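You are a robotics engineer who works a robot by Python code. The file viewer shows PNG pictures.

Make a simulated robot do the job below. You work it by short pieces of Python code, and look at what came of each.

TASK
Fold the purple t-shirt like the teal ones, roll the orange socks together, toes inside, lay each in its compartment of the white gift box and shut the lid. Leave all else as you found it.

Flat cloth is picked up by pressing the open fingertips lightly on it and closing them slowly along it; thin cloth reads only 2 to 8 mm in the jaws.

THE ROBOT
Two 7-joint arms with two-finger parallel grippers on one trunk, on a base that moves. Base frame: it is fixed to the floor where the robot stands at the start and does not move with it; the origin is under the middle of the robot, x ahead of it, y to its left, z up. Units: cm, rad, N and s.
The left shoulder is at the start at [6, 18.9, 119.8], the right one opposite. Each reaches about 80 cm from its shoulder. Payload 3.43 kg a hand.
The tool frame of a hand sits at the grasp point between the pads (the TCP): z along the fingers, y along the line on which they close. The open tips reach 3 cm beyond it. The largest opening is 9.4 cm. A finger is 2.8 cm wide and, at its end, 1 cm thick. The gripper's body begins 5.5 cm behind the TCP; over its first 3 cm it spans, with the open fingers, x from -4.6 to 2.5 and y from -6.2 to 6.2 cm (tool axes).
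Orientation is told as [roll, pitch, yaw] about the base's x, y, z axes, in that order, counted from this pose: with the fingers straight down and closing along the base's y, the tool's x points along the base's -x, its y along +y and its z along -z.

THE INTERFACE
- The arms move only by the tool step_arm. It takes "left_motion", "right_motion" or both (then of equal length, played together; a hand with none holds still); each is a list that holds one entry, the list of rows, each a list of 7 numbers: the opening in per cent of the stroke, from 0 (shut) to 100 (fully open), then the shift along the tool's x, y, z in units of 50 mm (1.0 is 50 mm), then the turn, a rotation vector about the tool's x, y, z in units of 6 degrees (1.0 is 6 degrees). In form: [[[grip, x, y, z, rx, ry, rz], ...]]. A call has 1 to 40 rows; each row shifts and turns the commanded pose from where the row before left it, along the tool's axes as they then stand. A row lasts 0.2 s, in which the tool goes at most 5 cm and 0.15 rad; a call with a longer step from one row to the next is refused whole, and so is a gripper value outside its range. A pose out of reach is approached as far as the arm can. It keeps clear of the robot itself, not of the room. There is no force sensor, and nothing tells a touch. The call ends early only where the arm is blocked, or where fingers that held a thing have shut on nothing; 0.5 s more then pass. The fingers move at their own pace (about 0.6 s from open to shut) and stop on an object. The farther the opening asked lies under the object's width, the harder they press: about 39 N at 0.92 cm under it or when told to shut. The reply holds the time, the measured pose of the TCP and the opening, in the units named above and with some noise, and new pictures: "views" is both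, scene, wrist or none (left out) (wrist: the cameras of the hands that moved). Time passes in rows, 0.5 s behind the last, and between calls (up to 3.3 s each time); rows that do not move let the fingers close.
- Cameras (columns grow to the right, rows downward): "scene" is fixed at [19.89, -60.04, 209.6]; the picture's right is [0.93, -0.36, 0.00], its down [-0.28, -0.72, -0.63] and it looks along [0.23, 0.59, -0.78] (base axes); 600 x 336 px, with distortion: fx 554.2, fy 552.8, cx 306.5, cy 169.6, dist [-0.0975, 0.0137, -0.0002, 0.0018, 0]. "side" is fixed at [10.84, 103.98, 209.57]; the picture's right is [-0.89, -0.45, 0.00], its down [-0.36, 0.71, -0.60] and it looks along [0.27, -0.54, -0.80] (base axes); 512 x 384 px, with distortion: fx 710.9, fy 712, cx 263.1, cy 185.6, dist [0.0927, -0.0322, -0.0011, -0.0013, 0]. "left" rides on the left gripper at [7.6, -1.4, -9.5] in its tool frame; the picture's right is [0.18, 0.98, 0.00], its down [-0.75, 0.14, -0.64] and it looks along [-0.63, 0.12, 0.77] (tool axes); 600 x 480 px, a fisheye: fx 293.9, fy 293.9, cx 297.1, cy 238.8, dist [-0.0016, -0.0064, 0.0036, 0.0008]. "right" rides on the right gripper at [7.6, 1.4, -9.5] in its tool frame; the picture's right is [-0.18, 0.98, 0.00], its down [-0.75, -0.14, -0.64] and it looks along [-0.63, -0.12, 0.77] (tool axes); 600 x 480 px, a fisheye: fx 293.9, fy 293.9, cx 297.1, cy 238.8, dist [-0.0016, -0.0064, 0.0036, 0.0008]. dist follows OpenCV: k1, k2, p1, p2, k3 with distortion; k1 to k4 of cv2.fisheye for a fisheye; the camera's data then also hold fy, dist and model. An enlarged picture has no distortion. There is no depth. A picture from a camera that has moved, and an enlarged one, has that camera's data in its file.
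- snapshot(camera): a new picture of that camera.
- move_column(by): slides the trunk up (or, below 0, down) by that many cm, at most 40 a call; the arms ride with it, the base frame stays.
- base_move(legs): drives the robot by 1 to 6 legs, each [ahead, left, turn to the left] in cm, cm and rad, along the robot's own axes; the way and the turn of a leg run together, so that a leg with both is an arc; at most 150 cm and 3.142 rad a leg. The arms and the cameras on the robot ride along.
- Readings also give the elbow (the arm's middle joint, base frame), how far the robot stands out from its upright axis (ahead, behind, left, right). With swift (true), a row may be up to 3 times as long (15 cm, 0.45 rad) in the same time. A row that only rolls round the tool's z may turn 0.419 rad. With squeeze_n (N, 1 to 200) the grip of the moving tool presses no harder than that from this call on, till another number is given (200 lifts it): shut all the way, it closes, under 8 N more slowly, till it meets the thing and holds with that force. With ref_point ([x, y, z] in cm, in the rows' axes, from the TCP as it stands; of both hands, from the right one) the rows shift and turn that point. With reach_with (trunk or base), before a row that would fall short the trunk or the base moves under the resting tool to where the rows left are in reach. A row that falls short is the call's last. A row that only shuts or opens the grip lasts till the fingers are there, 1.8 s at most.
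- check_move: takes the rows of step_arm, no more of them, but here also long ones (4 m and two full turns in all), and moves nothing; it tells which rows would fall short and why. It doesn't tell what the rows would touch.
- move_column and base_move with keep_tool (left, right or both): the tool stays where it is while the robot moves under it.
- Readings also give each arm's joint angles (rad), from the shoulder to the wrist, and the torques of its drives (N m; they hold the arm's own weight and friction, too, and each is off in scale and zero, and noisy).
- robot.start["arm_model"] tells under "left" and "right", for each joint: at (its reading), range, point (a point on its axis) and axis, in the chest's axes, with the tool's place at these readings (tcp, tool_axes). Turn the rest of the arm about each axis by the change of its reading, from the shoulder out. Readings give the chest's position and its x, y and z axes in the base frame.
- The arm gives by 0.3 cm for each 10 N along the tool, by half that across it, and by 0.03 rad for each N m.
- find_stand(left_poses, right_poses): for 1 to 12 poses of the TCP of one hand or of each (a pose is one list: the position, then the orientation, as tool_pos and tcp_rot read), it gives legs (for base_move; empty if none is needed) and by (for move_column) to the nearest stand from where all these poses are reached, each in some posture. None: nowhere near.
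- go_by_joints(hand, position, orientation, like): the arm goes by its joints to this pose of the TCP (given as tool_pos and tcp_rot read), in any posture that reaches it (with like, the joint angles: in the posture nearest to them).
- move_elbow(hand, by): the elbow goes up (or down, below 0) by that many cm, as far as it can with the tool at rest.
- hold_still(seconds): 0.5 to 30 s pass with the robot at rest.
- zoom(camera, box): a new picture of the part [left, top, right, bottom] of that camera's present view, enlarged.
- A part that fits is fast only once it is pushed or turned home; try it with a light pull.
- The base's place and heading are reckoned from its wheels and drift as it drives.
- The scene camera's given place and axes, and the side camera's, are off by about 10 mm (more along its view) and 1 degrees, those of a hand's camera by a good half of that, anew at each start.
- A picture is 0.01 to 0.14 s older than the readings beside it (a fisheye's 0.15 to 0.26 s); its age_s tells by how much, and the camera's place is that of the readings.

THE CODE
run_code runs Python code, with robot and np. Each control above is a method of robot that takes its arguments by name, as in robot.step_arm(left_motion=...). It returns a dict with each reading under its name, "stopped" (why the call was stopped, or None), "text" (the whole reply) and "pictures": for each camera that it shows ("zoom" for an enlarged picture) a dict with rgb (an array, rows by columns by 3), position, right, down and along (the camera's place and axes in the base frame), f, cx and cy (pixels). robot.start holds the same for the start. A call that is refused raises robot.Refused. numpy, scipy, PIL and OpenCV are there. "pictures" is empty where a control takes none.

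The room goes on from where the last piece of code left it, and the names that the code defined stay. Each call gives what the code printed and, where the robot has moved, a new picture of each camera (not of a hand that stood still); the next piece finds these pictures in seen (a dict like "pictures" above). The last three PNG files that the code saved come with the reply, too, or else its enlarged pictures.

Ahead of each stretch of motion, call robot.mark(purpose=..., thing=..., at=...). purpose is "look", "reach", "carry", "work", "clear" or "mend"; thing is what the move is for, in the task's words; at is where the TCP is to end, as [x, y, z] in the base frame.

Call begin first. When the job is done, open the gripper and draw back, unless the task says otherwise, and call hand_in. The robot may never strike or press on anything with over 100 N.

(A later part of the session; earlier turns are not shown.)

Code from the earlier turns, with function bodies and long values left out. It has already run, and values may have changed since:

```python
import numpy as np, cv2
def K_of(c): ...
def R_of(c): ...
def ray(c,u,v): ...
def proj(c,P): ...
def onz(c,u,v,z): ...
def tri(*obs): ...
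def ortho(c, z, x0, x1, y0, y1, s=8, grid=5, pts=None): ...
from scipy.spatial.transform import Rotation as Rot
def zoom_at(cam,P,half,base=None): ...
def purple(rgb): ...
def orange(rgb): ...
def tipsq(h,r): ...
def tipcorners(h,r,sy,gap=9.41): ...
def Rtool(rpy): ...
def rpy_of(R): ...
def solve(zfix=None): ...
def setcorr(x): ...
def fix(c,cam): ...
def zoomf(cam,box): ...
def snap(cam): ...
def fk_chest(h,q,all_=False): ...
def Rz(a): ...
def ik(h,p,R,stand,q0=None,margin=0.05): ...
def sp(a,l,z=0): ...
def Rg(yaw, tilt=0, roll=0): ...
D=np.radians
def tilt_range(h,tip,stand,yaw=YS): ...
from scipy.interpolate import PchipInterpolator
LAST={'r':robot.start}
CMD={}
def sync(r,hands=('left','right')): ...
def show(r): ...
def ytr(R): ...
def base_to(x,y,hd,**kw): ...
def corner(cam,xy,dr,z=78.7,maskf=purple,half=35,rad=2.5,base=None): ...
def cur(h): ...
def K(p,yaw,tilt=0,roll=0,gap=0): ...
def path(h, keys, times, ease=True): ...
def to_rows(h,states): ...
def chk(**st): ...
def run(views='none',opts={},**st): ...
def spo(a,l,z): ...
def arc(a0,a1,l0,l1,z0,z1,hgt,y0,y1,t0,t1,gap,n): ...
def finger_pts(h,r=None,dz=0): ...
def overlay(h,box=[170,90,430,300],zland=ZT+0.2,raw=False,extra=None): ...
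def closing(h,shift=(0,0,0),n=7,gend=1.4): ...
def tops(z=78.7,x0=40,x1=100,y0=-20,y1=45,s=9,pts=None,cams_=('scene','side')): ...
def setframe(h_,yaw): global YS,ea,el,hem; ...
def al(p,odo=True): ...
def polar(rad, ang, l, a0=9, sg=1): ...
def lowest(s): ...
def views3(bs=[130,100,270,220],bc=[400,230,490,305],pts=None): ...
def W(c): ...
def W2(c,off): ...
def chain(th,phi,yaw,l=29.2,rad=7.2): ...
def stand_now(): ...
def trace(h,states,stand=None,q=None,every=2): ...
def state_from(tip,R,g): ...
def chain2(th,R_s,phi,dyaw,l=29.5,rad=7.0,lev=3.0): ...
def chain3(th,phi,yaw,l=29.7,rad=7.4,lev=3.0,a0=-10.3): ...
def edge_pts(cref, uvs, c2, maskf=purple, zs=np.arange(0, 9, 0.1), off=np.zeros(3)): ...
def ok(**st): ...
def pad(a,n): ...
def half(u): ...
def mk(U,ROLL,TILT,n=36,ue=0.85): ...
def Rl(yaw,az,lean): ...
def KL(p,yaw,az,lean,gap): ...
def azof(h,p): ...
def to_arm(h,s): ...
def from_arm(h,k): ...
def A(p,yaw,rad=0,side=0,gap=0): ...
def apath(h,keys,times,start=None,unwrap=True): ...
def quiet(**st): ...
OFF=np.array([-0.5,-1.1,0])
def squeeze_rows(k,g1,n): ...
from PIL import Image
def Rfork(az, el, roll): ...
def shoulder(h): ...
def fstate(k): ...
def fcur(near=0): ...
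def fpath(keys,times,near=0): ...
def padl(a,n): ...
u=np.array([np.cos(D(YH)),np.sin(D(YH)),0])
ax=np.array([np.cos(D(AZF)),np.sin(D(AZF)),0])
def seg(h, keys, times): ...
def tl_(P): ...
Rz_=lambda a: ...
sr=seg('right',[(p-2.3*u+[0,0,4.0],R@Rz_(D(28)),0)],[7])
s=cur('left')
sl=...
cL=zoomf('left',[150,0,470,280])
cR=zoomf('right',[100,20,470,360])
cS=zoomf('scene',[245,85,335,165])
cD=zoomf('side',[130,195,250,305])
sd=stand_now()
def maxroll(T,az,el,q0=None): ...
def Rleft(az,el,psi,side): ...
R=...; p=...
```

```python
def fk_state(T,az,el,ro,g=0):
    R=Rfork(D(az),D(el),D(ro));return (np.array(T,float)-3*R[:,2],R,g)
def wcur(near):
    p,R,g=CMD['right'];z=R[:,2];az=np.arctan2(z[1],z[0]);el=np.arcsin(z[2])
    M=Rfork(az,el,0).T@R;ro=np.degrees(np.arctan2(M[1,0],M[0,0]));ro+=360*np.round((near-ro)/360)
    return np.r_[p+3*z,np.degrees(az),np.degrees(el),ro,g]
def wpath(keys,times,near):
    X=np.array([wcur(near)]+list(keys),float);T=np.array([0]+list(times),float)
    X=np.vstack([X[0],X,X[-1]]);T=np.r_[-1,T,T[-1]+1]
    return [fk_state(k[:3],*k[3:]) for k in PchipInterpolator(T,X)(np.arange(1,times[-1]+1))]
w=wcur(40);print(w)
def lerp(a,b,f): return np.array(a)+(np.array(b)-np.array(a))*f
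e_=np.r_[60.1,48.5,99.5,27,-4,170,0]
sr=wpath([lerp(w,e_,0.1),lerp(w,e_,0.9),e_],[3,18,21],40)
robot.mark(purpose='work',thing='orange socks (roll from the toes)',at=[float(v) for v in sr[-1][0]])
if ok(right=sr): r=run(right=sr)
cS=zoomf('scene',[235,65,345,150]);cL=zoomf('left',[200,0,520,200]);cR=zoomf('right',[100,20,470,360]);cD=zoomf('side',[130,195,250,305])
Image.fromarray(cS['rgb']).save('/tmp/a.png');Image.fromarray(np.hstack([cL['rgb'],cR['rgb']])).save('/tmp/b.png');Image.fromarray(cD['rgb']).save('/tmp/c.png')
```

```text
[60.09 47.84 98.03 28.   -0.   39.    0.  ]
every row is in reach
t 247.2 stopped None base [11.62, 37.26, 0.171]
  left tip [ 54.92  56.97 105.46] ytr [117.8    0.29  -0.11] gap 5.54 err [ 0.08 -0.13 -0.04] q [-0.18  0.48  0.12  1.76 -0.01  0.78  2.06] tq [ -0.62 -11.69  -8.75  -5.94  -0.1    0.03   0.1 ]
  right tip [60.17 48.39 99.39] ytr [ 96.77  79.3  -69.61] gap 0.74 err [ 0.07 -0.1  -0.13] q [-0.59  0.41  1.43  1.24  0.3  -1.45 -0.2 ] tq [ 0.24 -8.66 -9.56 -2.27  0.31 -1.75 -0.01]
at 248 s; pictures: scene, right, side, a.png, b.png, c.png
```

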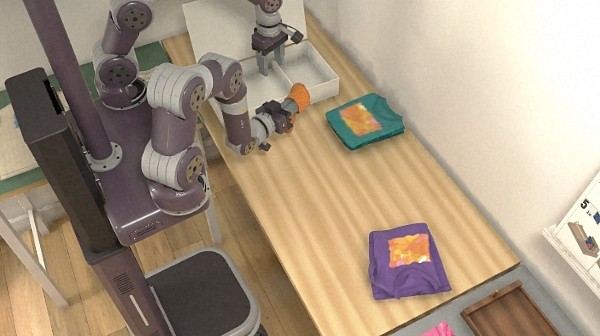

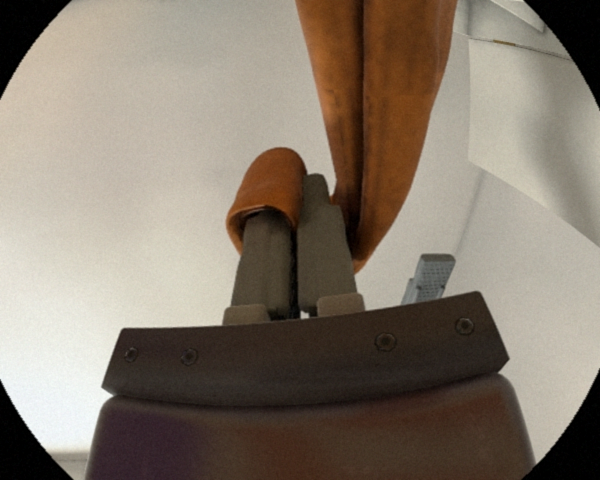

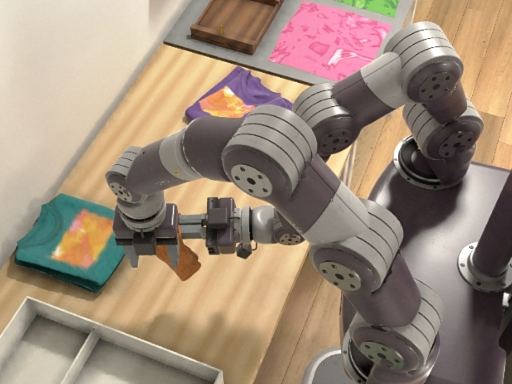

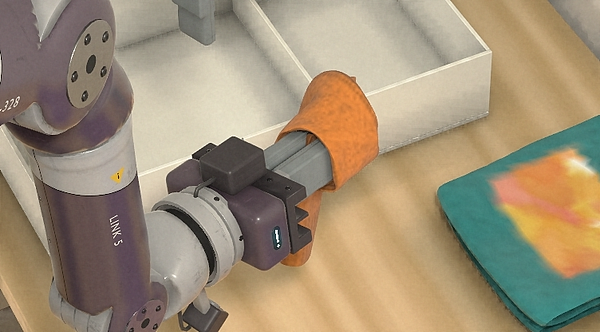

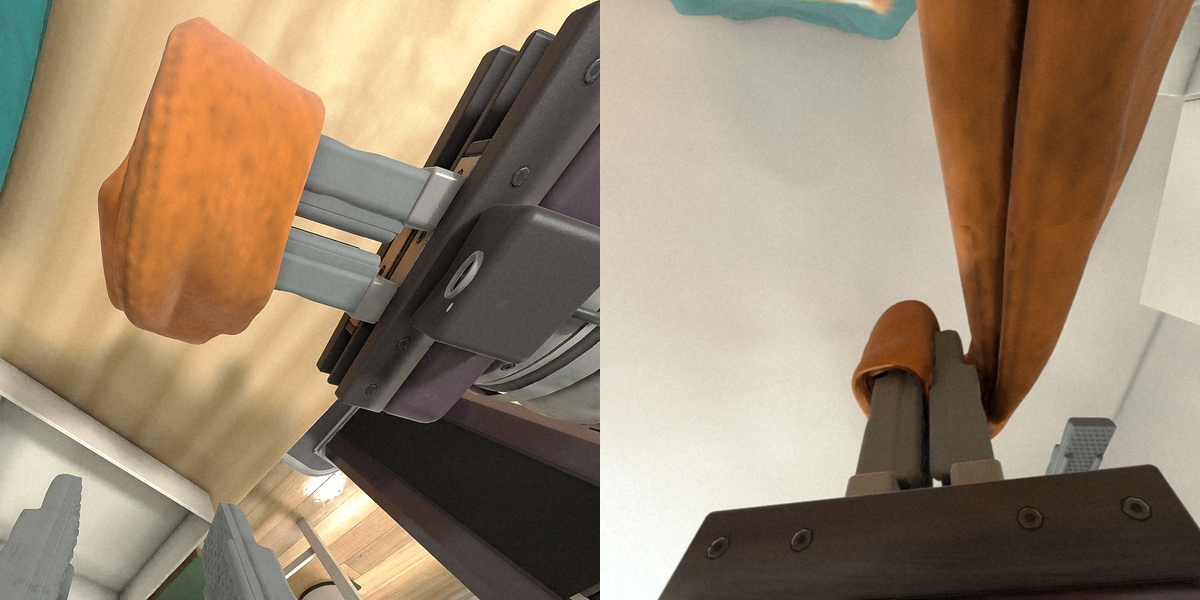

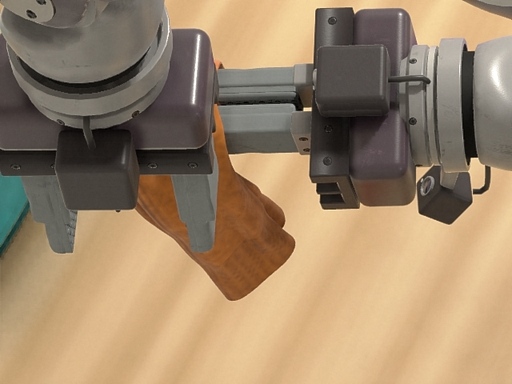

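```python
TF=np.array([60,50,101.]);AZ2,EL2=25,-30
f=Rfork(D(AZ2),D(EL2),0)[:,2]
RL=Rleft(AZ2,EL2,90,1);pP=TF+1.6*f;pS=pP-11.5*RL[:,2]
qS,e=ik('left',pS,RL,sd,np.array([0.3,0.9,0.55,1.4,-1.4,-1.6,-0.7]),0.03);print(qS,e,pS)
qL=np.array(LAST['r']['left_joint angles'])
def fkw(h,q):
    p,R,pts=fk_chest(h,q,True);Rb=Rz(sd[2]);o=np.array([sd[0],sd[1],sd[3]])
    return Rb@p+o,Rb@R,pts@Rb.T+o
for t in np.linspace(0,1,9):
    p,R,pts=fkw('left',lerp(qL,qS,t));print(round(t,2),'tip',p+3*R[:,2],'cam',p+R@[7.6,-1.4,-9.5],'wrist',pts[5])
print(fkw('right',np.array(LAST['r']['right_joint angles']))[2])
```

```text
[ 0.42  1.05  0.53  1.27 -1.72 -1.62 -0.76] 2.322938217643045e-05 [ 56.4   61.01 100.2 ]
0.0 tip [ 54.79  56.9  105.66] cam [ 59.56  50.73 118.11] wrist [ 54.76  56.7  129.15]
0.12 tip [ 61.41  62.68 103.15] cam [ 60.11  53.64 114.66] wrist [ 55.82  59.82 125.79]
0.25 tip [ 67.07  66.49 101.67] cam [ 59.62  57.44 110.54] wrist [ 56.33  63.06 122.29]
0.38 tip [ 71.22  67.97 100.63] cam [ 58.98  62.07 106.22] wrist [ 56.26  66.31 118.68]
0.5 tip [73.31 67.3  99.69] cam [ 58.84  66.82 102.22] wrist [ 55.61  69.49 114.99]
0.62 tip [72.92 65.07 98.85] cam [59.31 70.63 98.89] wrist [ 54.39  72.49 111.26]
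0.75 tip [69.92 62.17 98.41] cam [59.84 72.69 96.47] wrist [ 52.64  75.23 107.53]
0.88 tip [64.61 59.6  98.77] cam [59.54 72.92 95.17] wrist [ 50.4   77.62 103.83]
1.0 tip [ 57.66  58.29 100.2 ] cam [57.71 72.1  95.19] wrist [ 47.73  79.59 100.2 ]
[[ 20.56  19.63 110.71]
 [ 20.54  19.62 120.71]
 [ 25.04  23.97 135.3 ]
 [ 35.39  33.98 127.76]
 [ 38.29  36.78 119.36]
 [ 39.17  37.63 101.01]
 [ 45.4   40.79 100.57]]
at 248 s; pictures: none, as the robot has not moved
```

```python
robot.mark(purpose='reach',thing='orange sock roll',at=[float(v) for v in pS])
r=robot.go_by_joints(hand='left',position=[float(v) for v in pS],orientation=[float(v) for v in rpy_of(RL)],like=[float(v) for v in qS])
sync(r,['left']);show(r)
w=wcur(170)
e_=np.r_[TF+[0,0,0.3],25,-30,205,0]
sr=wpath([e_],[10],170)
robot.mark(purpose='work',thing='orange socks (roll from the toes)',at=[float(v) for v in sr[-1][0]])
if ok(right=sr): r=run(right=sr)
def views():
    global cS,cL,cR,cD
    cS=zoomf('scene',[235,55,345,140]);cL=zoomf('left',[120,0,480,340]);cR=zoomf('right',[100,20,470,360]);cD=zoomf('side',[115,195,245,305])
    Image.fromarray(cS['rgb']).save('/tmp/a.png');Image.fromarray(np.hstack([cL['rgb'],cR['rgb']])).save('/tmp/b.png');Image.fromarray(cD['rgb']).save('/tmp/c.png')
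views()
```

```text
t 251.6 stopped None base [11.62, 37.26, 0.171]
  left tip [ 57.65  58.32 100.2 ] ytr [-154.81   30.08   89.9 ] gap 5.54 err [0. 0. 0.] q [ 0.42  1.01  0.59  1.24 -1.72 -1.61 -0.75] tq [ -0.63 -14.23  -7.63  -3.55   0.26  -1.11   0.08]
  right tip [60.17 48.49 99.37] ytr [ 96.89  79.18 -69.61] gap 0.74 err [ 0.07 -0.01 -0.14] q [-0.6   0.41  1.43  1.24  0.3  -1.45 -0.2 ] tq [ 0.53 -8.91 -9.65 -2.02  0.24 -1.68 -0.01]
every row is in reach
t 254.8 stopped None base [11.62, 37.26, 0.171]
  left tip [ 57.65  58.32 100.2 ] ytr [-154.81   30.08   89.9 ] gap 5.54 err [0. 0. 0.] q [ 0.42  1.    0.59  1.24 -1.72 -1.61 -0.75] tq [ -0.6  -13.9   -7.84  -3.73   0.23  -1.13   0.09]
  right tip [ 60.11  49.94 101.18] ytr [-18.11  51.68  36.33] gap 0.74 err [ 0.11 -0.06 -0.12] q [-0.62  0.07  1.24  1.48  0.48 -0.72  0.25] tq [  0.73  -8.36 -12.3   -2.94   0.15  -1.41   0.02]
at 255 s; pictures: scene, right, left, side, a.png, b.png, c.png
```

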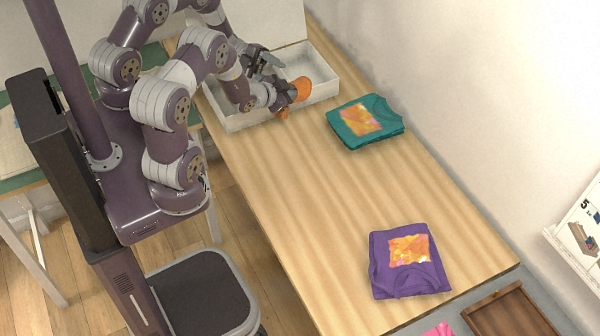

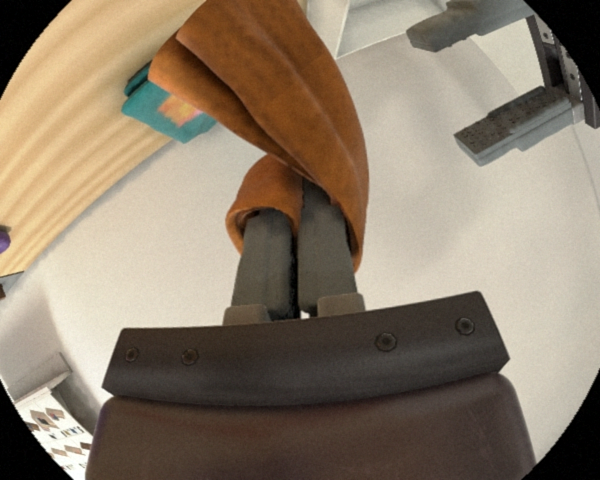

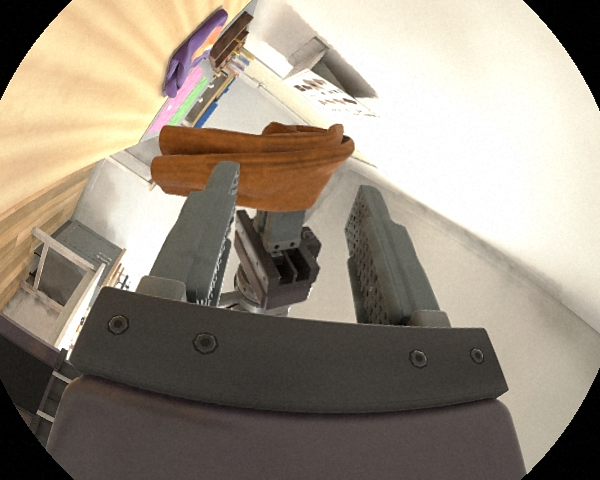

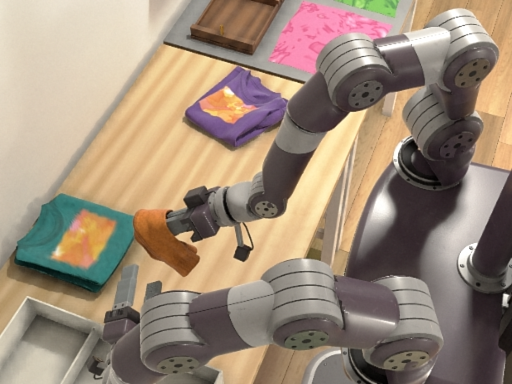

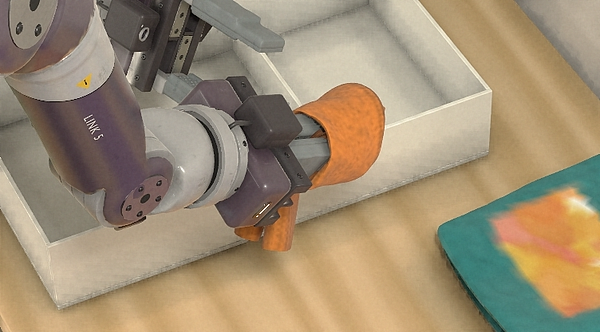

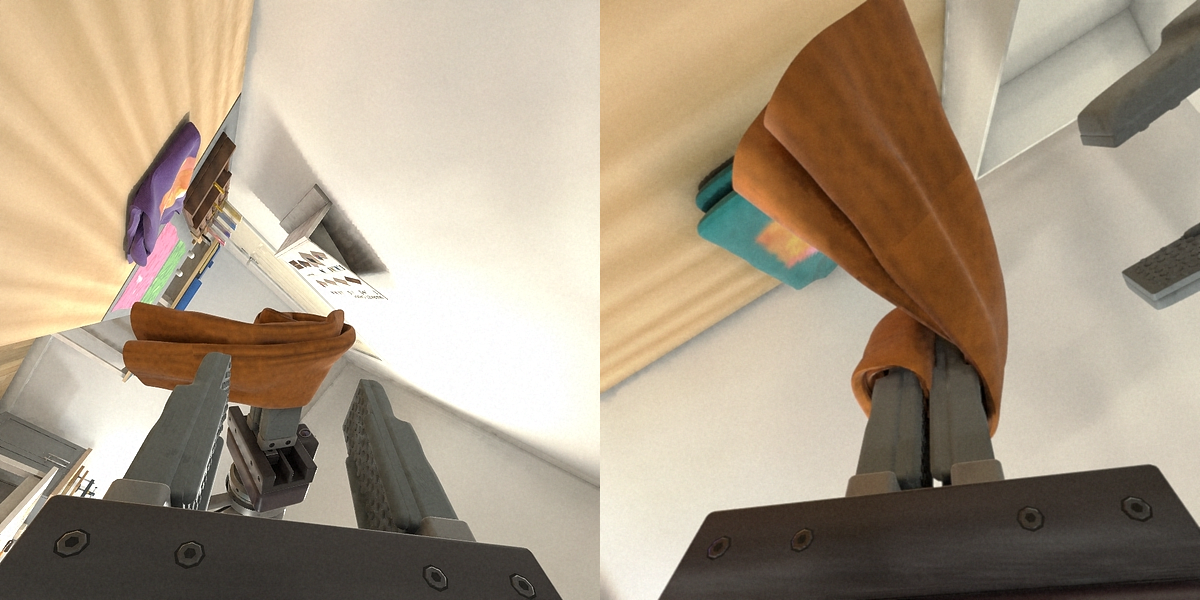

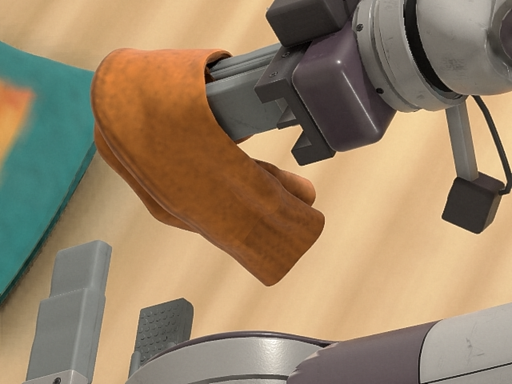

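```python
cDo=W2(cD,-OFF);cSo=W2(cS,-OFF)
w=wcur(205);R0f=Rfork(D(w[3]),D(w[4]),0)
def ff(P): return np.round(R0f.T@(P-w[:3]),2)   # up, right, ahead of the tips
for n,o in dict(Btip=[(cDo,275,286),(cL,124,345)],Broot=[(cDo,324,214),(cR,165,115)],Broot2=[(cDo,324,214),(cL,143,384)],Aroot=[(cDo,315,195),(cR,135,165)]).items():
    P,e=tri(*o);print(n,P,ff(P),np.round(e,2))
im=np.ascontiguousarray(cD['rgb']).copy()
for P in finger_pts('right'): cv2.polylines(im,[proj(cDo,P).astype(np.int32)],True,(255,0,0),1)
for zz in (-6,-4,-2,0,2):
    Q=np.array([[2.2,-2,zz],[-12,-2,zz]])@R0f.T+w[:3];cv2.polylines(im,[proj(cDo,Q).astype(np.int32)],False,(0,255,0),1)
Image.fromarray(im).save('/tmp/a.png')
```

```text
Btip [53.93 51.74 92.76] [-9.78 -4.14  0.14] [0.44 0.44]
Broot [52.21 48.42 95.78] [-8.64 -1.86 -3.93] [0.08 0.08]
Broot2 [52.33 48.02 94.86] [-9.47 -1.45 -3.52] [0.27 0.27]
Aroot [53.48 47.31 95.23] [-8.78 -0.32 -3.07] [0.02 0.02]
at 255 s; pictures: a.png
```

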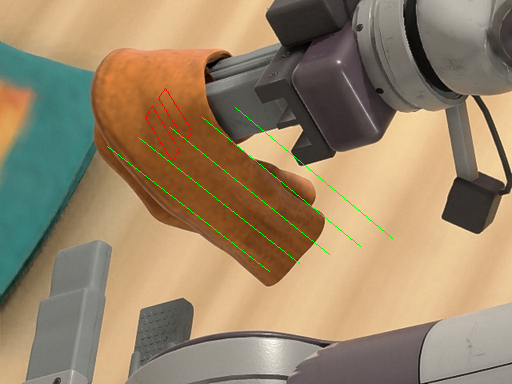

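```python
w=wcur(205)
e_=np.r_[60.2,50.4,101.5,22,-35,320,0]
sr=wpath([lerp(w,e_,0.1),lerp(w,e_,0.9),e_],[3,17,20],205)
if ok(right=sr): r=run(right=sr)
views()
```

```text
every row is in reach
t 259.8 stopped None base [11.62, 37.26, 0.171]
  left tip [ 57.65  58.33 100.19] ytr [-154.81   30.08   89.9 ] gap 5.54 err [ 0.    0.01 -0.01] q [ 0.42  1.    0.61  1.22 -1.72 -1.61 -0.75] tq [ -0.64 -14.4   -7.45  -3.49   0.25  -1.05   0.04]
  right tip [ 60.26  50.31 101.45] ytr [-102.73  -38.79   42.28] gap 0.74 err [ 0.06 -0.08 -0.04] q [-0.65 -0.07  1.44  1.24  0.79 -0.51  1.99] tq [  0.33  -8.23 -13.71  -3.49   0.06  -1.2    0.  ]
at 260 s; pictures: scene, right, side, a.png, b.png, c.png
```

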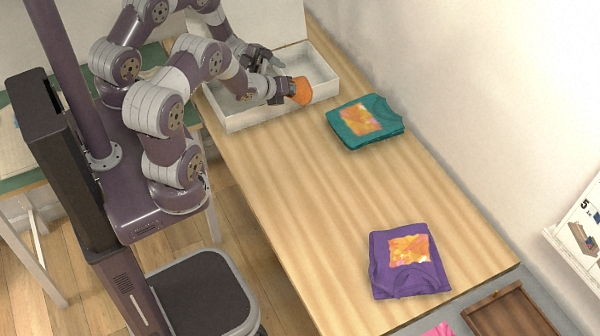

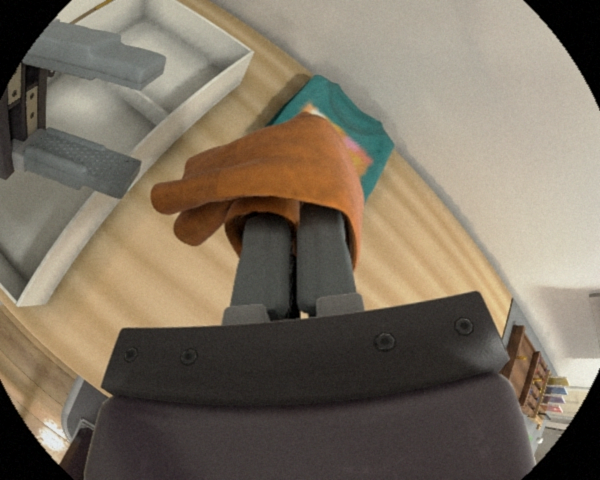

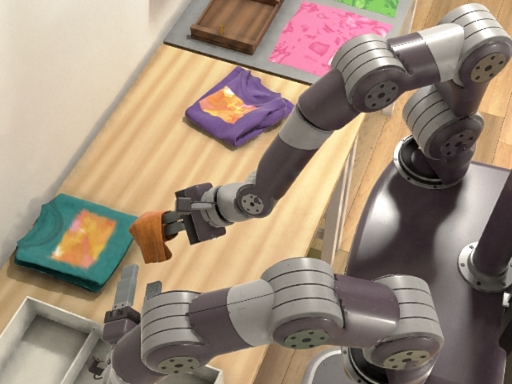

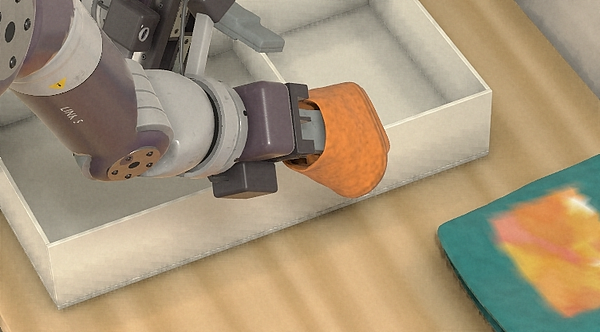

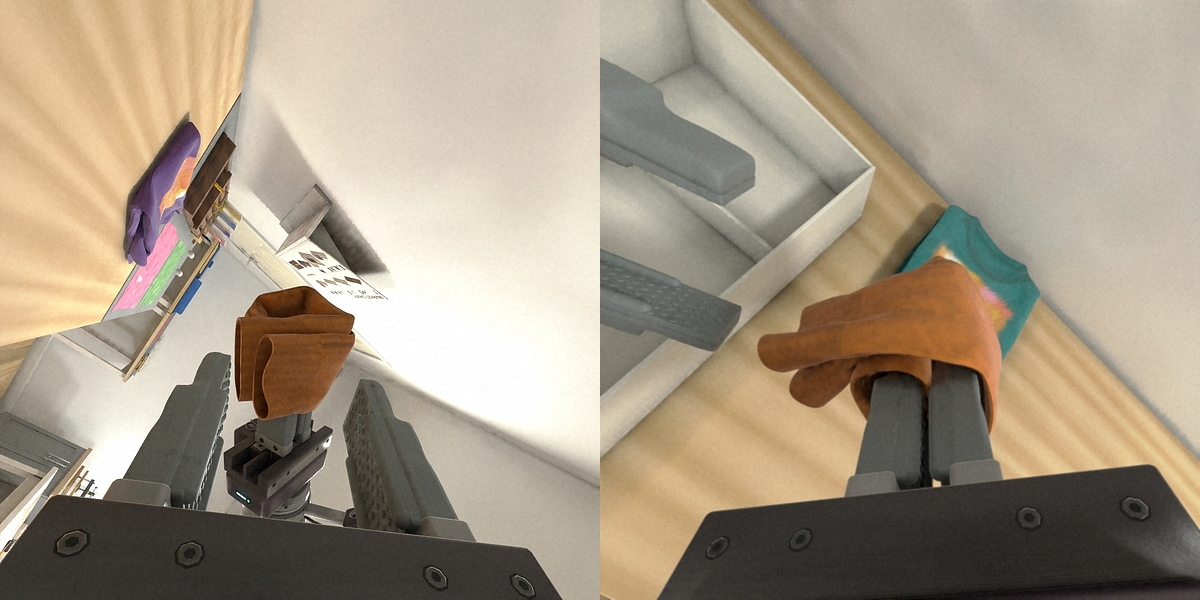

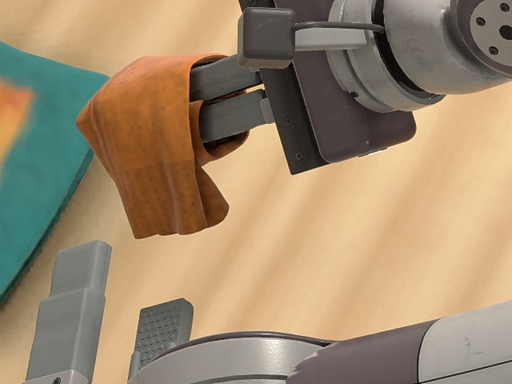

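```python
cDo=W2(cD,-OFF);cSo=W2(cS,-OFF)
w=wcur(320);R0f=Rfork(D(w[3]),D(w[4]),0);pF,RF,_=CMD['right']
def fr(P): return np.round(RF.T@(P-w[:3]),2)   # fork's own axes, from the tips
cL2=zoomf('left',[225,130,365,290]);cR2=zoomf('right',[0,0,400,300])
def draw(c,hs=('left','right'),rings=True):
    im=np.ascontiguousarray(c['rgb']).copy()
    for h in hs:
        p,R,g=CMD[h];g=LAST['r'][h+'_finger_gap']
        for sg in (-1,1):
            for z in ((3,-5.5) if h=='right' else (3,)):
                Q=np.array([[x,sg*(g/2+y),z] for x,y in[(-1.4,0),(1.4,0),(1.4,1),(-1.4,1)]])@R.T+p
                cv2.polylines(im,[proj(c,Q).astype(np.int32)],True,(255,0,0) if h=='right' else (0,0,255),1)
    return im
Image.fromarray(np.hstack([draw(cL2),draw(cR2)])).save('/tmp/a.png')
Image.fromarray(draw(cDo)).save('/tmp/b.png')
Image.fromarray(draw(cSo)).save('/tmp/c.png')
```

```text
at 261 s; pictures: a.png, b.png, c.png
```

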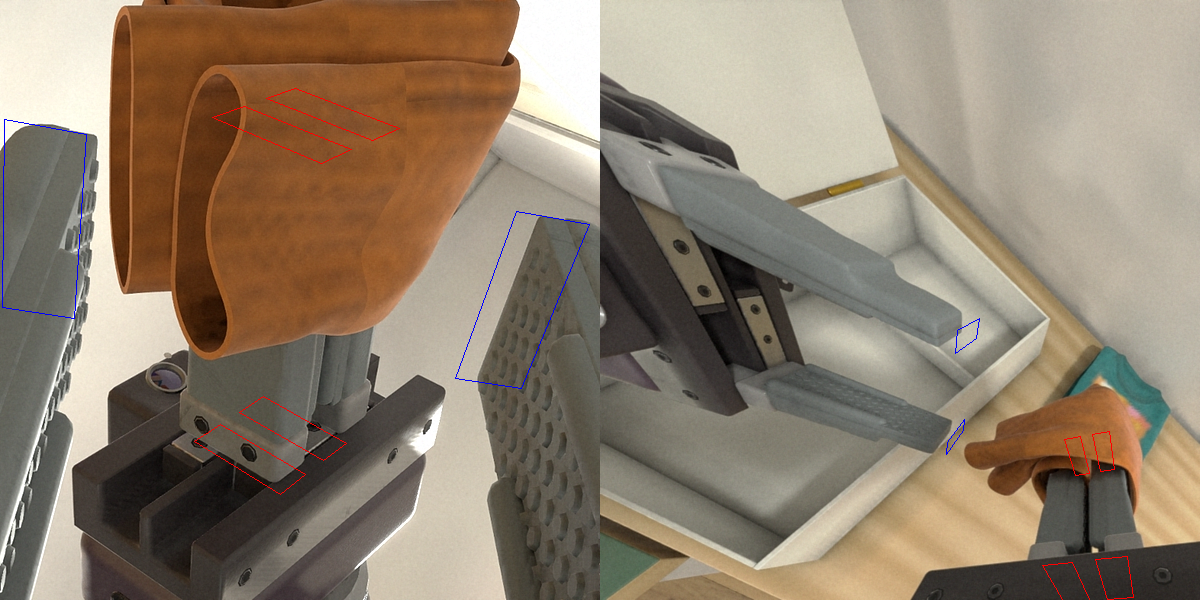

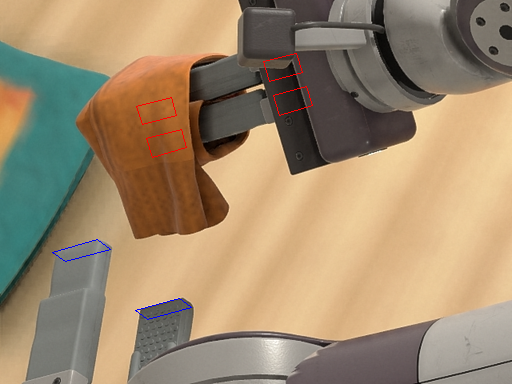

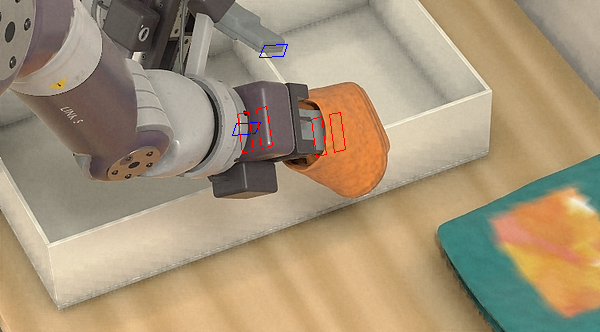

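```python
for n,o in dict(Btip=[(cDo,135,238),(cL2,215,68)],Broot=[(cDo,205,232),(cL2,207,357)],Broot2=[(cR,160,350),(cL2,207,357)],Aroot=[(cDo,228,212),(cL2,126,292)],Aroot2=[(cR,205,400),(cL2,126,292)],Atip=[(cR,205,312),(cL2,122,8)],
   heel=[(cDo,77,122),(cL,305,286)],heel2=[(cR,345,255),(cL,305,286)],heel3=[(cDo,77,122),(cR,345,255)]).items():
    P,e=tri(*o);print(n,P,fr(P),np.round(e,2))
Image.fromarray(zoomf('left',[240,135,350,245])['rgb']).save('/tmp/a.png')
Image.fromarray(zoomf('right',[140,100,380,290])['rgb']).save('/tmp/b.png')
```

```text
Btip [59.31 55.24 98.42] [ 1.6  -4.95  2.58] [0.09 0.09]
Broot [ 55.31  54.53 101.23] [ 2.16 -5.58 -2.29] [0.24 0.24]
Broot2 [ 55.4   55.42 100.99] [ 2.7  -6.16 -1.81] [0.25 0.25]
Aroot [55.31 52.44 99.94] [-0.24 -5.06 -2.2 ] [0.14 0.14]
Aroot2 [55.27 52.98 99.84] [ 0.1  -5.45 -2.  ] [0.23 0.23]
Atip [59.1  56.74 96.74] [ 1.65 -6.83  3.84] [0.01 0.01]
heel [64.45 51.14 99.68] [0.13 1.29 4.5 ] [0.67 0.67]
heel2 [ 64.34  52.89 100.14] [1.73 0.46 4.69] [1.4 1.4]
heel3 [ 63.28  53.02 103.26] [3.61 1.37 2.13] [0.08 0.08]
at 261 s; pictures: a.png, b.png
```

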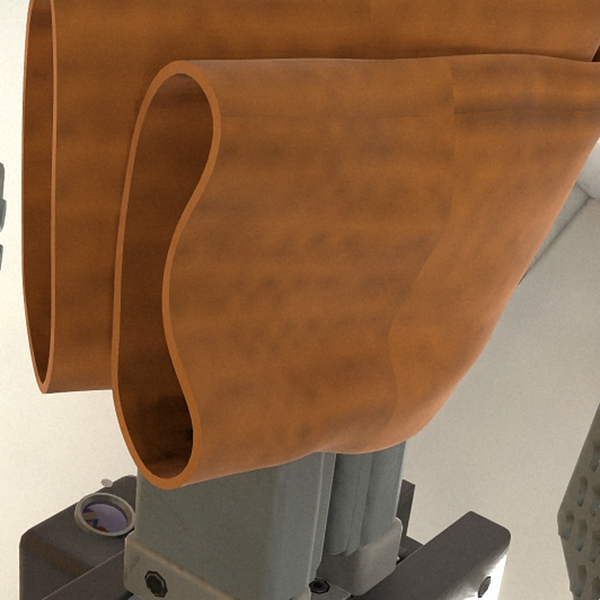

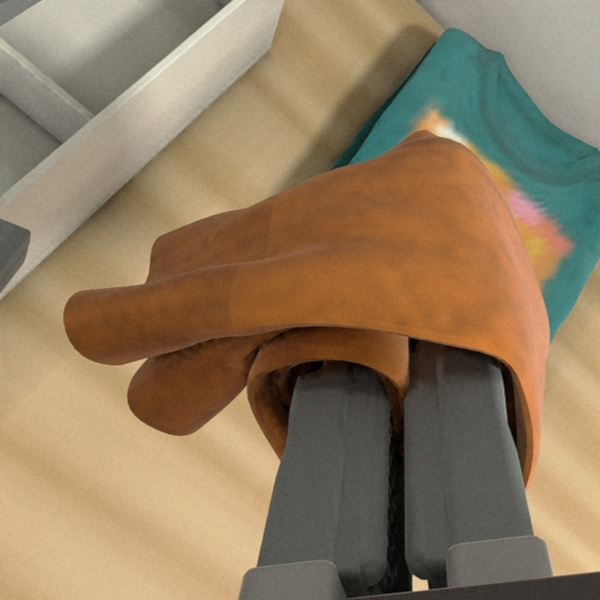

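```python
w=wcur(320);qL=np.array(LAST['r']['left_joint angles'])
for T in ([60.2,50.4,101.5],[58,51,99],[57,52,97]):
  for el in (-35,-25,-15):
    out=[]
    for psi in (30,40,50,60):
        R=Rleft(22,el,psi,1);p=np.array(T)+1.7*Rfork(D(22),D(el),0)[:,2]
        q,e=ik('left',p,R,sd,qL,0.03);q2,e2=ik('left',p-8*R[:,2],R,sd,qL,0.03)
        out.append((psi,round(e,1),round(e2,1),np.round(q[4:],1).tolist()))
    print(T,el,out)
```

```text
[60.2, 50.4, 101.5] -35 [(30, 0.0, 0.0, [-2.5, -1.4, 0.1]), (40, 0.0, 0.0, [-2.3, -1.4, 0.0]), (50, 0.0, 0.0, [-2.2, -1.3, -0.1]), (60, 0.0, 0.0, [-2.0, -1.3, -0.3])]
[60.2, 50.4, 101.5] -25 [(30, 0.0, 0.0, [-2.5, -1.2, 0.0]), (40, 0.0, 0.0, [-2.3, -1.2, -0.1]), (50, 0.0, 0.0, [-2.1, -1.2, -0.3]), (60, 0.0, 0.0, [-1.9, -1.3, -0.5])]
[60.2, 50.4, 101.5] -15 [(30, 0.0, 0.0, [-2.4, -1.0, -0.1]), (40, 0.0, 0.0, [-2.2, -1.0, -0.3]), (50, 0.0, 0.0, [-2.0, -1.1, -0.5]), (60, 0.0, 0.0, [-1.9, -1.2, -0.7])]
[58, 51, 99] -35 [(30, 0.0, 0.0, [-2.5, -1.3, 0.1]), (40, 0.0, 0.0, [-2.3, -1.3, -0.1]), (50, 0.0, 0.0, [-2.1, -1.3, -0.2]), (60, 0.0, 0.0, [-2.0, -1.3, -0.4])]
[58, 51, 99] -25 [(30, 0.0, 0.0, [-2.5, -1.1, -0.1]), (40, 0.0, 0.0, [-2.3, -1.1, -0.2]), (50, 0.0, 0.0, [-2.1, -1.2, -0.4]), (60, 0.0, 0.0, [-1.9, -1.2, -0.5])]
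[58, 51, 99] -15 [(30, 0.0, 0.0, [-2.4, -0.9, -0.2]), (40, 0.0, 0.0, [-2.2, -1.0, -0.4]), (50, 0.0, 0.0, [-2.0, -1.0, -0.6]), (60, 0.0, 0.0, [-1.9, -1.1, -0.8])]
[57, 52, 97] -35 [(30, 0.0, 0.0, [-2.5, -1.3, 0.0]), (40, 0.0, 0.0, [-2.3, -1.3, -0.1]), (50, 0.0, 0.0, [-2.2, -1.3, -0.3]), (60, 0.0, 0.0, [-2.0, -1.3, -0.4])]
[57, 52, 97] -25 [(30, 0.0, 0.0, [-2.5, -1.1, -0.1]), (40, 0.0, 0.0, [-2.3, -1.1, -0.3]), (50, 0.0, 0.0, [-2.1, -1.2, -0.5]), (60, 0.0, 0.0, [-1.9, -1.2, -0.6])]
[57, 52, 97] -15 [(30, 0.0, 0.0, [-2.4, -0.9, -0.3]), (40, 0.0, 0.0, [-2.2, -0.9, -0.5]), (50, 0.0, 0.0, [-2.0, -1.0, -0.7]), (60, 0.0, 0.0, [-1.9, -1.1, -0.8])]
at 261 s; pictures: none, as the robot has not moved
```

```python
w=wcur(320);T2=w[:3].copy()
def lstate(T,az,el,psi,axial,off,perp,g):
    R=Rleft(az,el,psi,1);return (np.array(T)+axial*R[:,0]-off*R[:,2]+perp*R[:,1],R,g)
def lpath(X,times):
    X=np.array(X,float);T=np.array([0]+list(times),float)
    X=np.vstack([X[0],X,X[-1]]);T=np.r_[-1,T,T[-1]+1]
    return [lstate(k[:3],*k[3:]) for k in PchipInterpolator(T,X)(np.arange(1,times[-1]+1))]
k0=np.r_[TF,25,-30,90,1.6,11.5,0,5.5]
print(lstate(k0[:3],*k0[3:])[0],CMD['left'][0])
k1=np.r_[T2,22,-35,55,1.7,11,0,7.5]
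k2=np.r_[T2,22,-35,24,1.7,8.6,0.3,8.6]
sl=lpath([k0,k1,k2],[8,17]);trace('left',sl,every=4)
robot.mark(purpose='reach',thing='orange sock roll',at=[float(v) for v in T2+1.7*sl[-1][1][:,0]])
if ok(left=sl): r=run(left=sl)
cL=zoomf('left',[170,60,430,320]);cR=zoomf('right',[100,0,470,330])
Image.fromarray(np.hstack([draw(cL),draw(cR)])).save('/tmp/a.png')
```

```text
[ 56.4   61.01 100.2 ] [ 56.38  61.04 100.2 ]
1 [ 0.42  1.01  0.6   1.21 -1.73 -1.61 -0.73] 0.0
5 [ 0.35  0.95  0.45  1.14 -1.99 -1.51 -0.39] 0.0
9 [ 0.23  1.01  0.27  0.95 -2.26 -1.55 -0.05] 0.0
13 [ 0.09  1.14  0.11  0.75 -2.49 -1.66  0.19] 0.0
17 [ 0.01  1.27  0.    0.59 -2.6  -1.77  0.31] 0.0
every row is in reach
t 264.7 stopped None base [11.62, 37.26, 0.171]
  left tip [ 63.51  53.79 104.84] ytr [-158.31   34.84   24.01] gap 8.59 err [-0.02 -0.13  0.03] q [ 0.    1.24  0.02  0.62 -2.61 -1.75  0.3 ] tq [  0.17 -17.04 -10.7   -6.41   0.48  -0.57   0.14]
  right tip [ 60.26  50.25 101.46] ytr [-102.62  -38.79   42.28] gap 0.74 err [ 0.07 -0.15 -0.03] q [-0.65 -0.07  1.44  1.25  0.79 -0.51  1.99] tq [  0.55  -7.81 -13.37  -3.72  -0.04  -1.18   0.03]
at 265 s; pictures: scene, left, side, a.png
```

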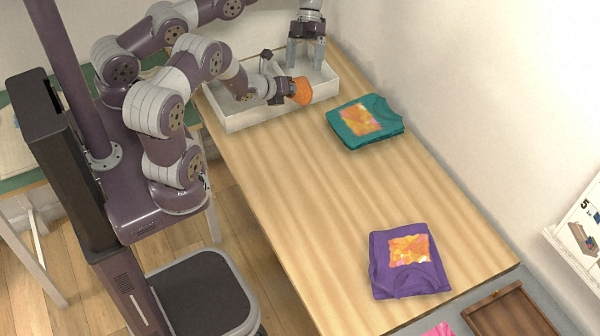

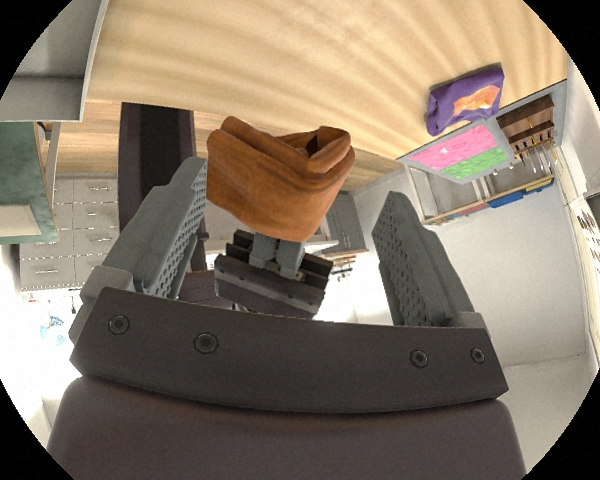

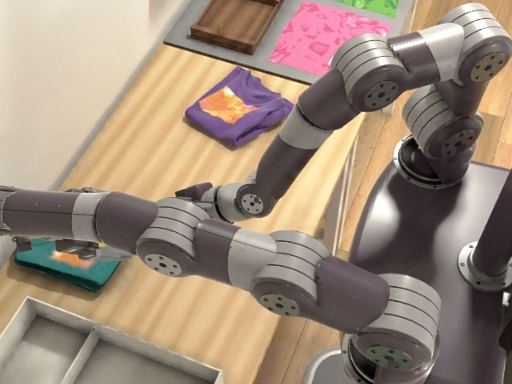

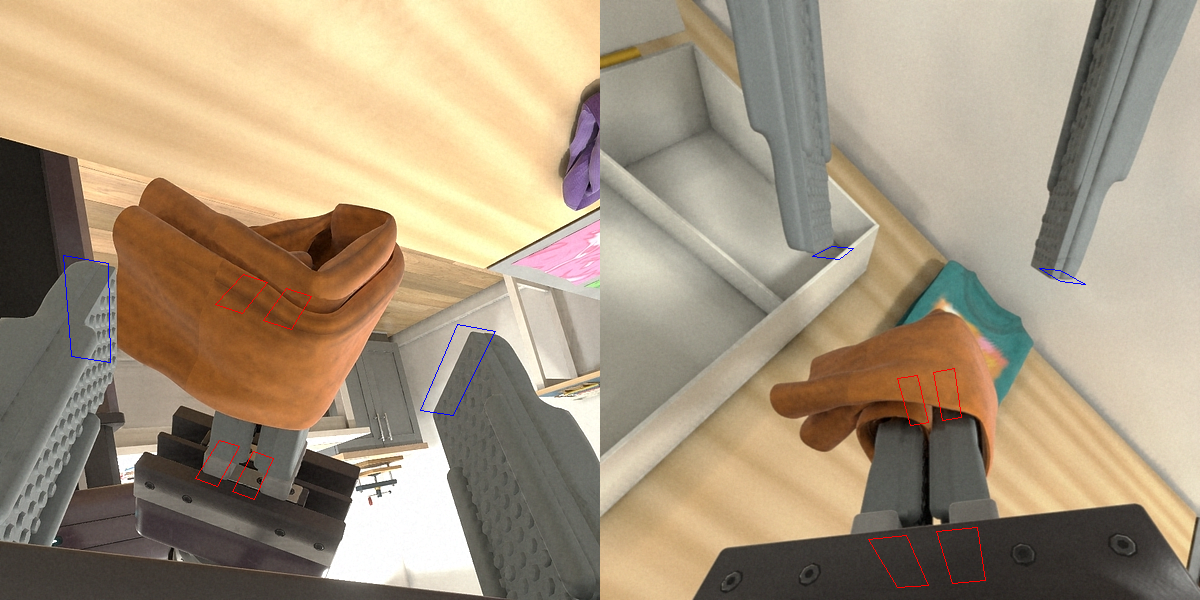

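```python
pL,RLc,_=CMD['left']
def onplane(c,u_,v_,axial):
    o,dv=ray(c,u_,v_);n=RLc[:,0];t=((T2+axial*n-o)@n)/(dv@n);P=o+t*dv;return np.round(RLc.T@(P-pL),2)
for n,uv,a in [('Bcuff',(115,222),2.6),('Acuff',(160,180),3.3),('heelR',(403,255),3.5),('heelR',(403,255),2.5),('heel top B',(325,312),3),('heel top A',(315,272),3.5),('bottom',(340,205),3),('foot left',(250,228),2.2),('root edge right',(310,430),-3.5),('root edge left',(118,345),-2.2)]:
    print(n,onplane(cL,*uv,a))
print('axis',RLc.T@(T2-pL))
Image.fromarray(zoomf('left',[235,105,365,205])['rgb']).save('/tmp/a.png')
```

```text
Bcuff [ 0.9  -5.04  6.68]
Acuff [ 1.6  -4.19  8.9 ]
heelR [1.8  3.2  5.91]
heelR [0.8  3.99 8.64]
heel top B [1.3  0.87 2.64]
heel top A [1.8  0.55 3.66]
bottom [ 1.3   1.84 10.96]
foot left [ 0.5  -1.21  9.27]
root edge right [-5.2   1.99  6.02]
root edge left [-3.9  -5.24  7.6 ]
axis [-1.7 -0.3  8.6]
at 265 s; pictures: a.png
```

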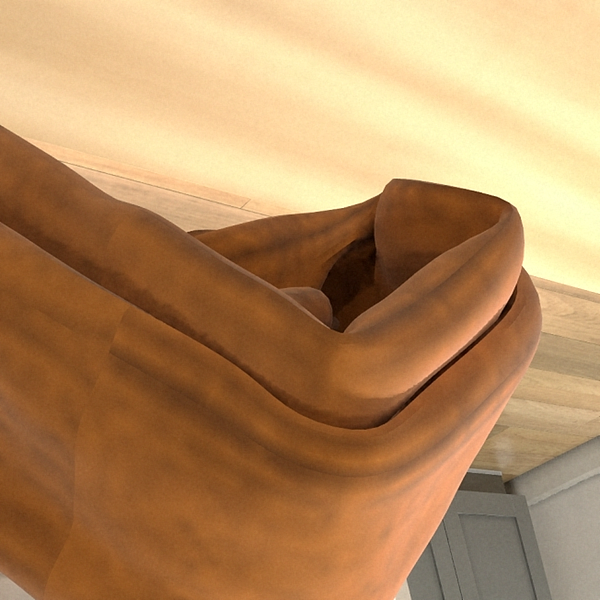

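```python
p,R,g=CMD['left']
sl=seg('left',[(p+R@[0.15,0.7,2.2],R,7.6),(p+R@[0.2,0.75,6.5],R,7.3),(p+R@[0.2,0.6,8.4],R,6.6)],[4,11,15])
if ok(left=sl): r=run(left=sl)
cL=zoomf('left',[150,60,450,340]);cR=zoomf('right',[100,0,470,330])
Image.fromarray(np.hstack([cL['rgb'],cR['rgb']])).save('/tmp/a.png')
```

```text
every row is in reach
t 268.2 stopped None base [11.62, 37.26, 0.171]
  left tip [61.24 48.65 98.59] ytr [-158.19   35.01   24.06] gap 6.58 err [ 0.03 -0.04 -0.03] q [-0.08  1.13  0.2   0.83 -2.57 -1.48  0.22] tq [ -1.05 -16.65 -10.49  -6.28   0.54  -0.55   0.14]
  right tip [ 60.26  50.24 101.46] ytr [-102.67  -38.79   42.28] gap 0.74 err [ 0.07 -0.15 -0.03] q [-0.65 -0.07  1.44  1.25  0.79 -0.51  1.99] tq [  0.23  -7.68 -13.71  -3.75   0.01  -1.24   0.  ]
at 268 s; pictures: scene, left, side, a.png
```

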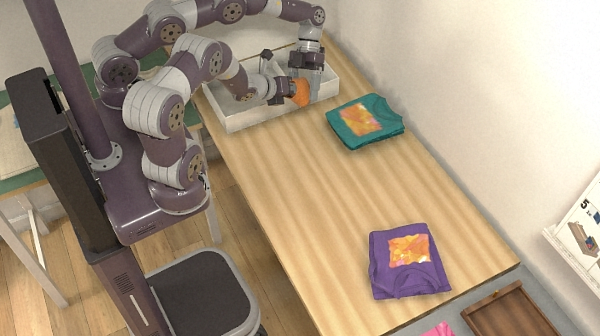

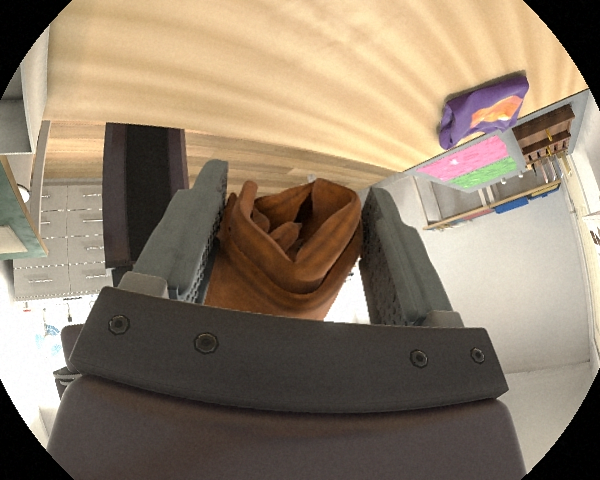

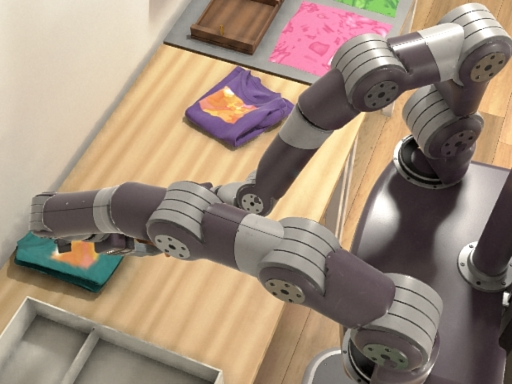

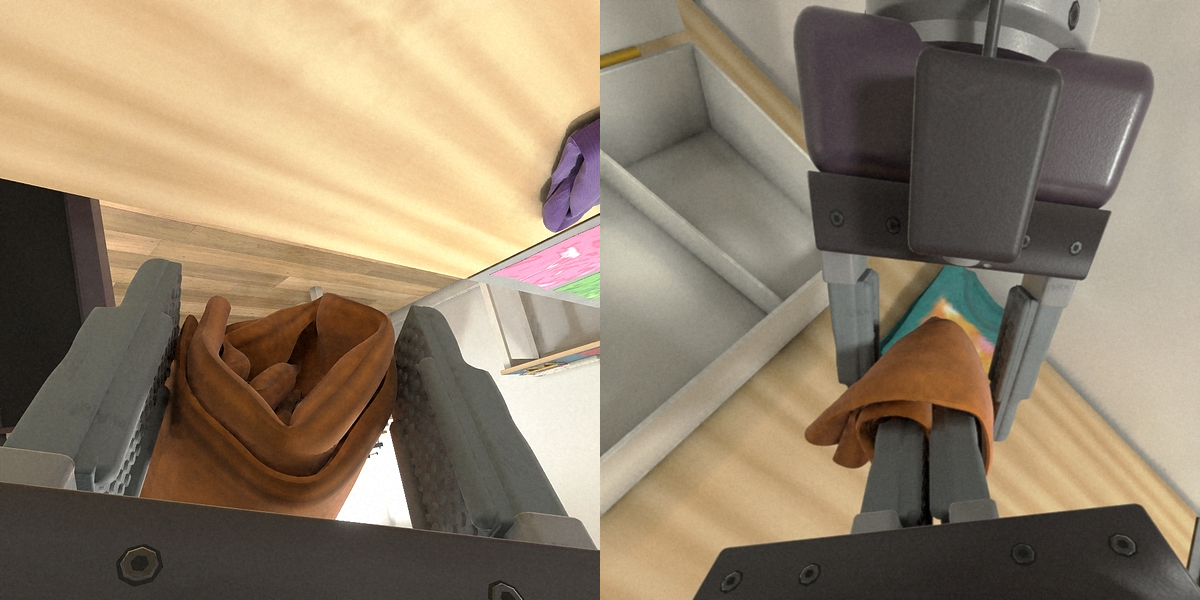

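```python
p,R,g=CMD['left']
sl=[(p+R@[-0.1*i/12,-0.3*i/12,0.35*i/12],R,6.6+(1.8-6.6)*i/12) for i in range(1,13)]
sl+=[(sl[-1][0],R,0)]*2
r=run(left=sl)
cL=zoomf('left',[150,60,450,340]);cR=zoomf('right',[130,80,430,330])
Image.fromarray(np.hstack([cL['rgb'],cR['rgb']])).save('/tmp/a.png')
Image.fromarray(zoomf('scene',[255,55,345,125])['rgb']).save('/tmp/b.png')
```

```text
t 273.7 stopped None base [11.62, 37.26, 0.171]
  left tip [60.98 48.84 98.18] ytr [-158.48   34.38   24.29] gap 1.25 err [ 0.11  0.14 -0.12] q [-0.08  1.11  0.21  0.85 -2.57 -1.46  0.2 ] tq [ -4.31 -18.47 -10.45  -5.1    1.75  -2.48   0.24]
  right tip [ 60.11  50.04 101.61] ytr [-102.5   -38.79   42.4 ] gap 0.72 err [-0.09 -0.36  0.12] q [-0.65 -0.09  1.44  1.26  0.78 -0.52  1.99] tq [ -1.1   -6.61 -13.38  -4.46  -0.6   -0.44  -0.05]
at 274 s; pictures: scene, left, side, a.png, b.png
```

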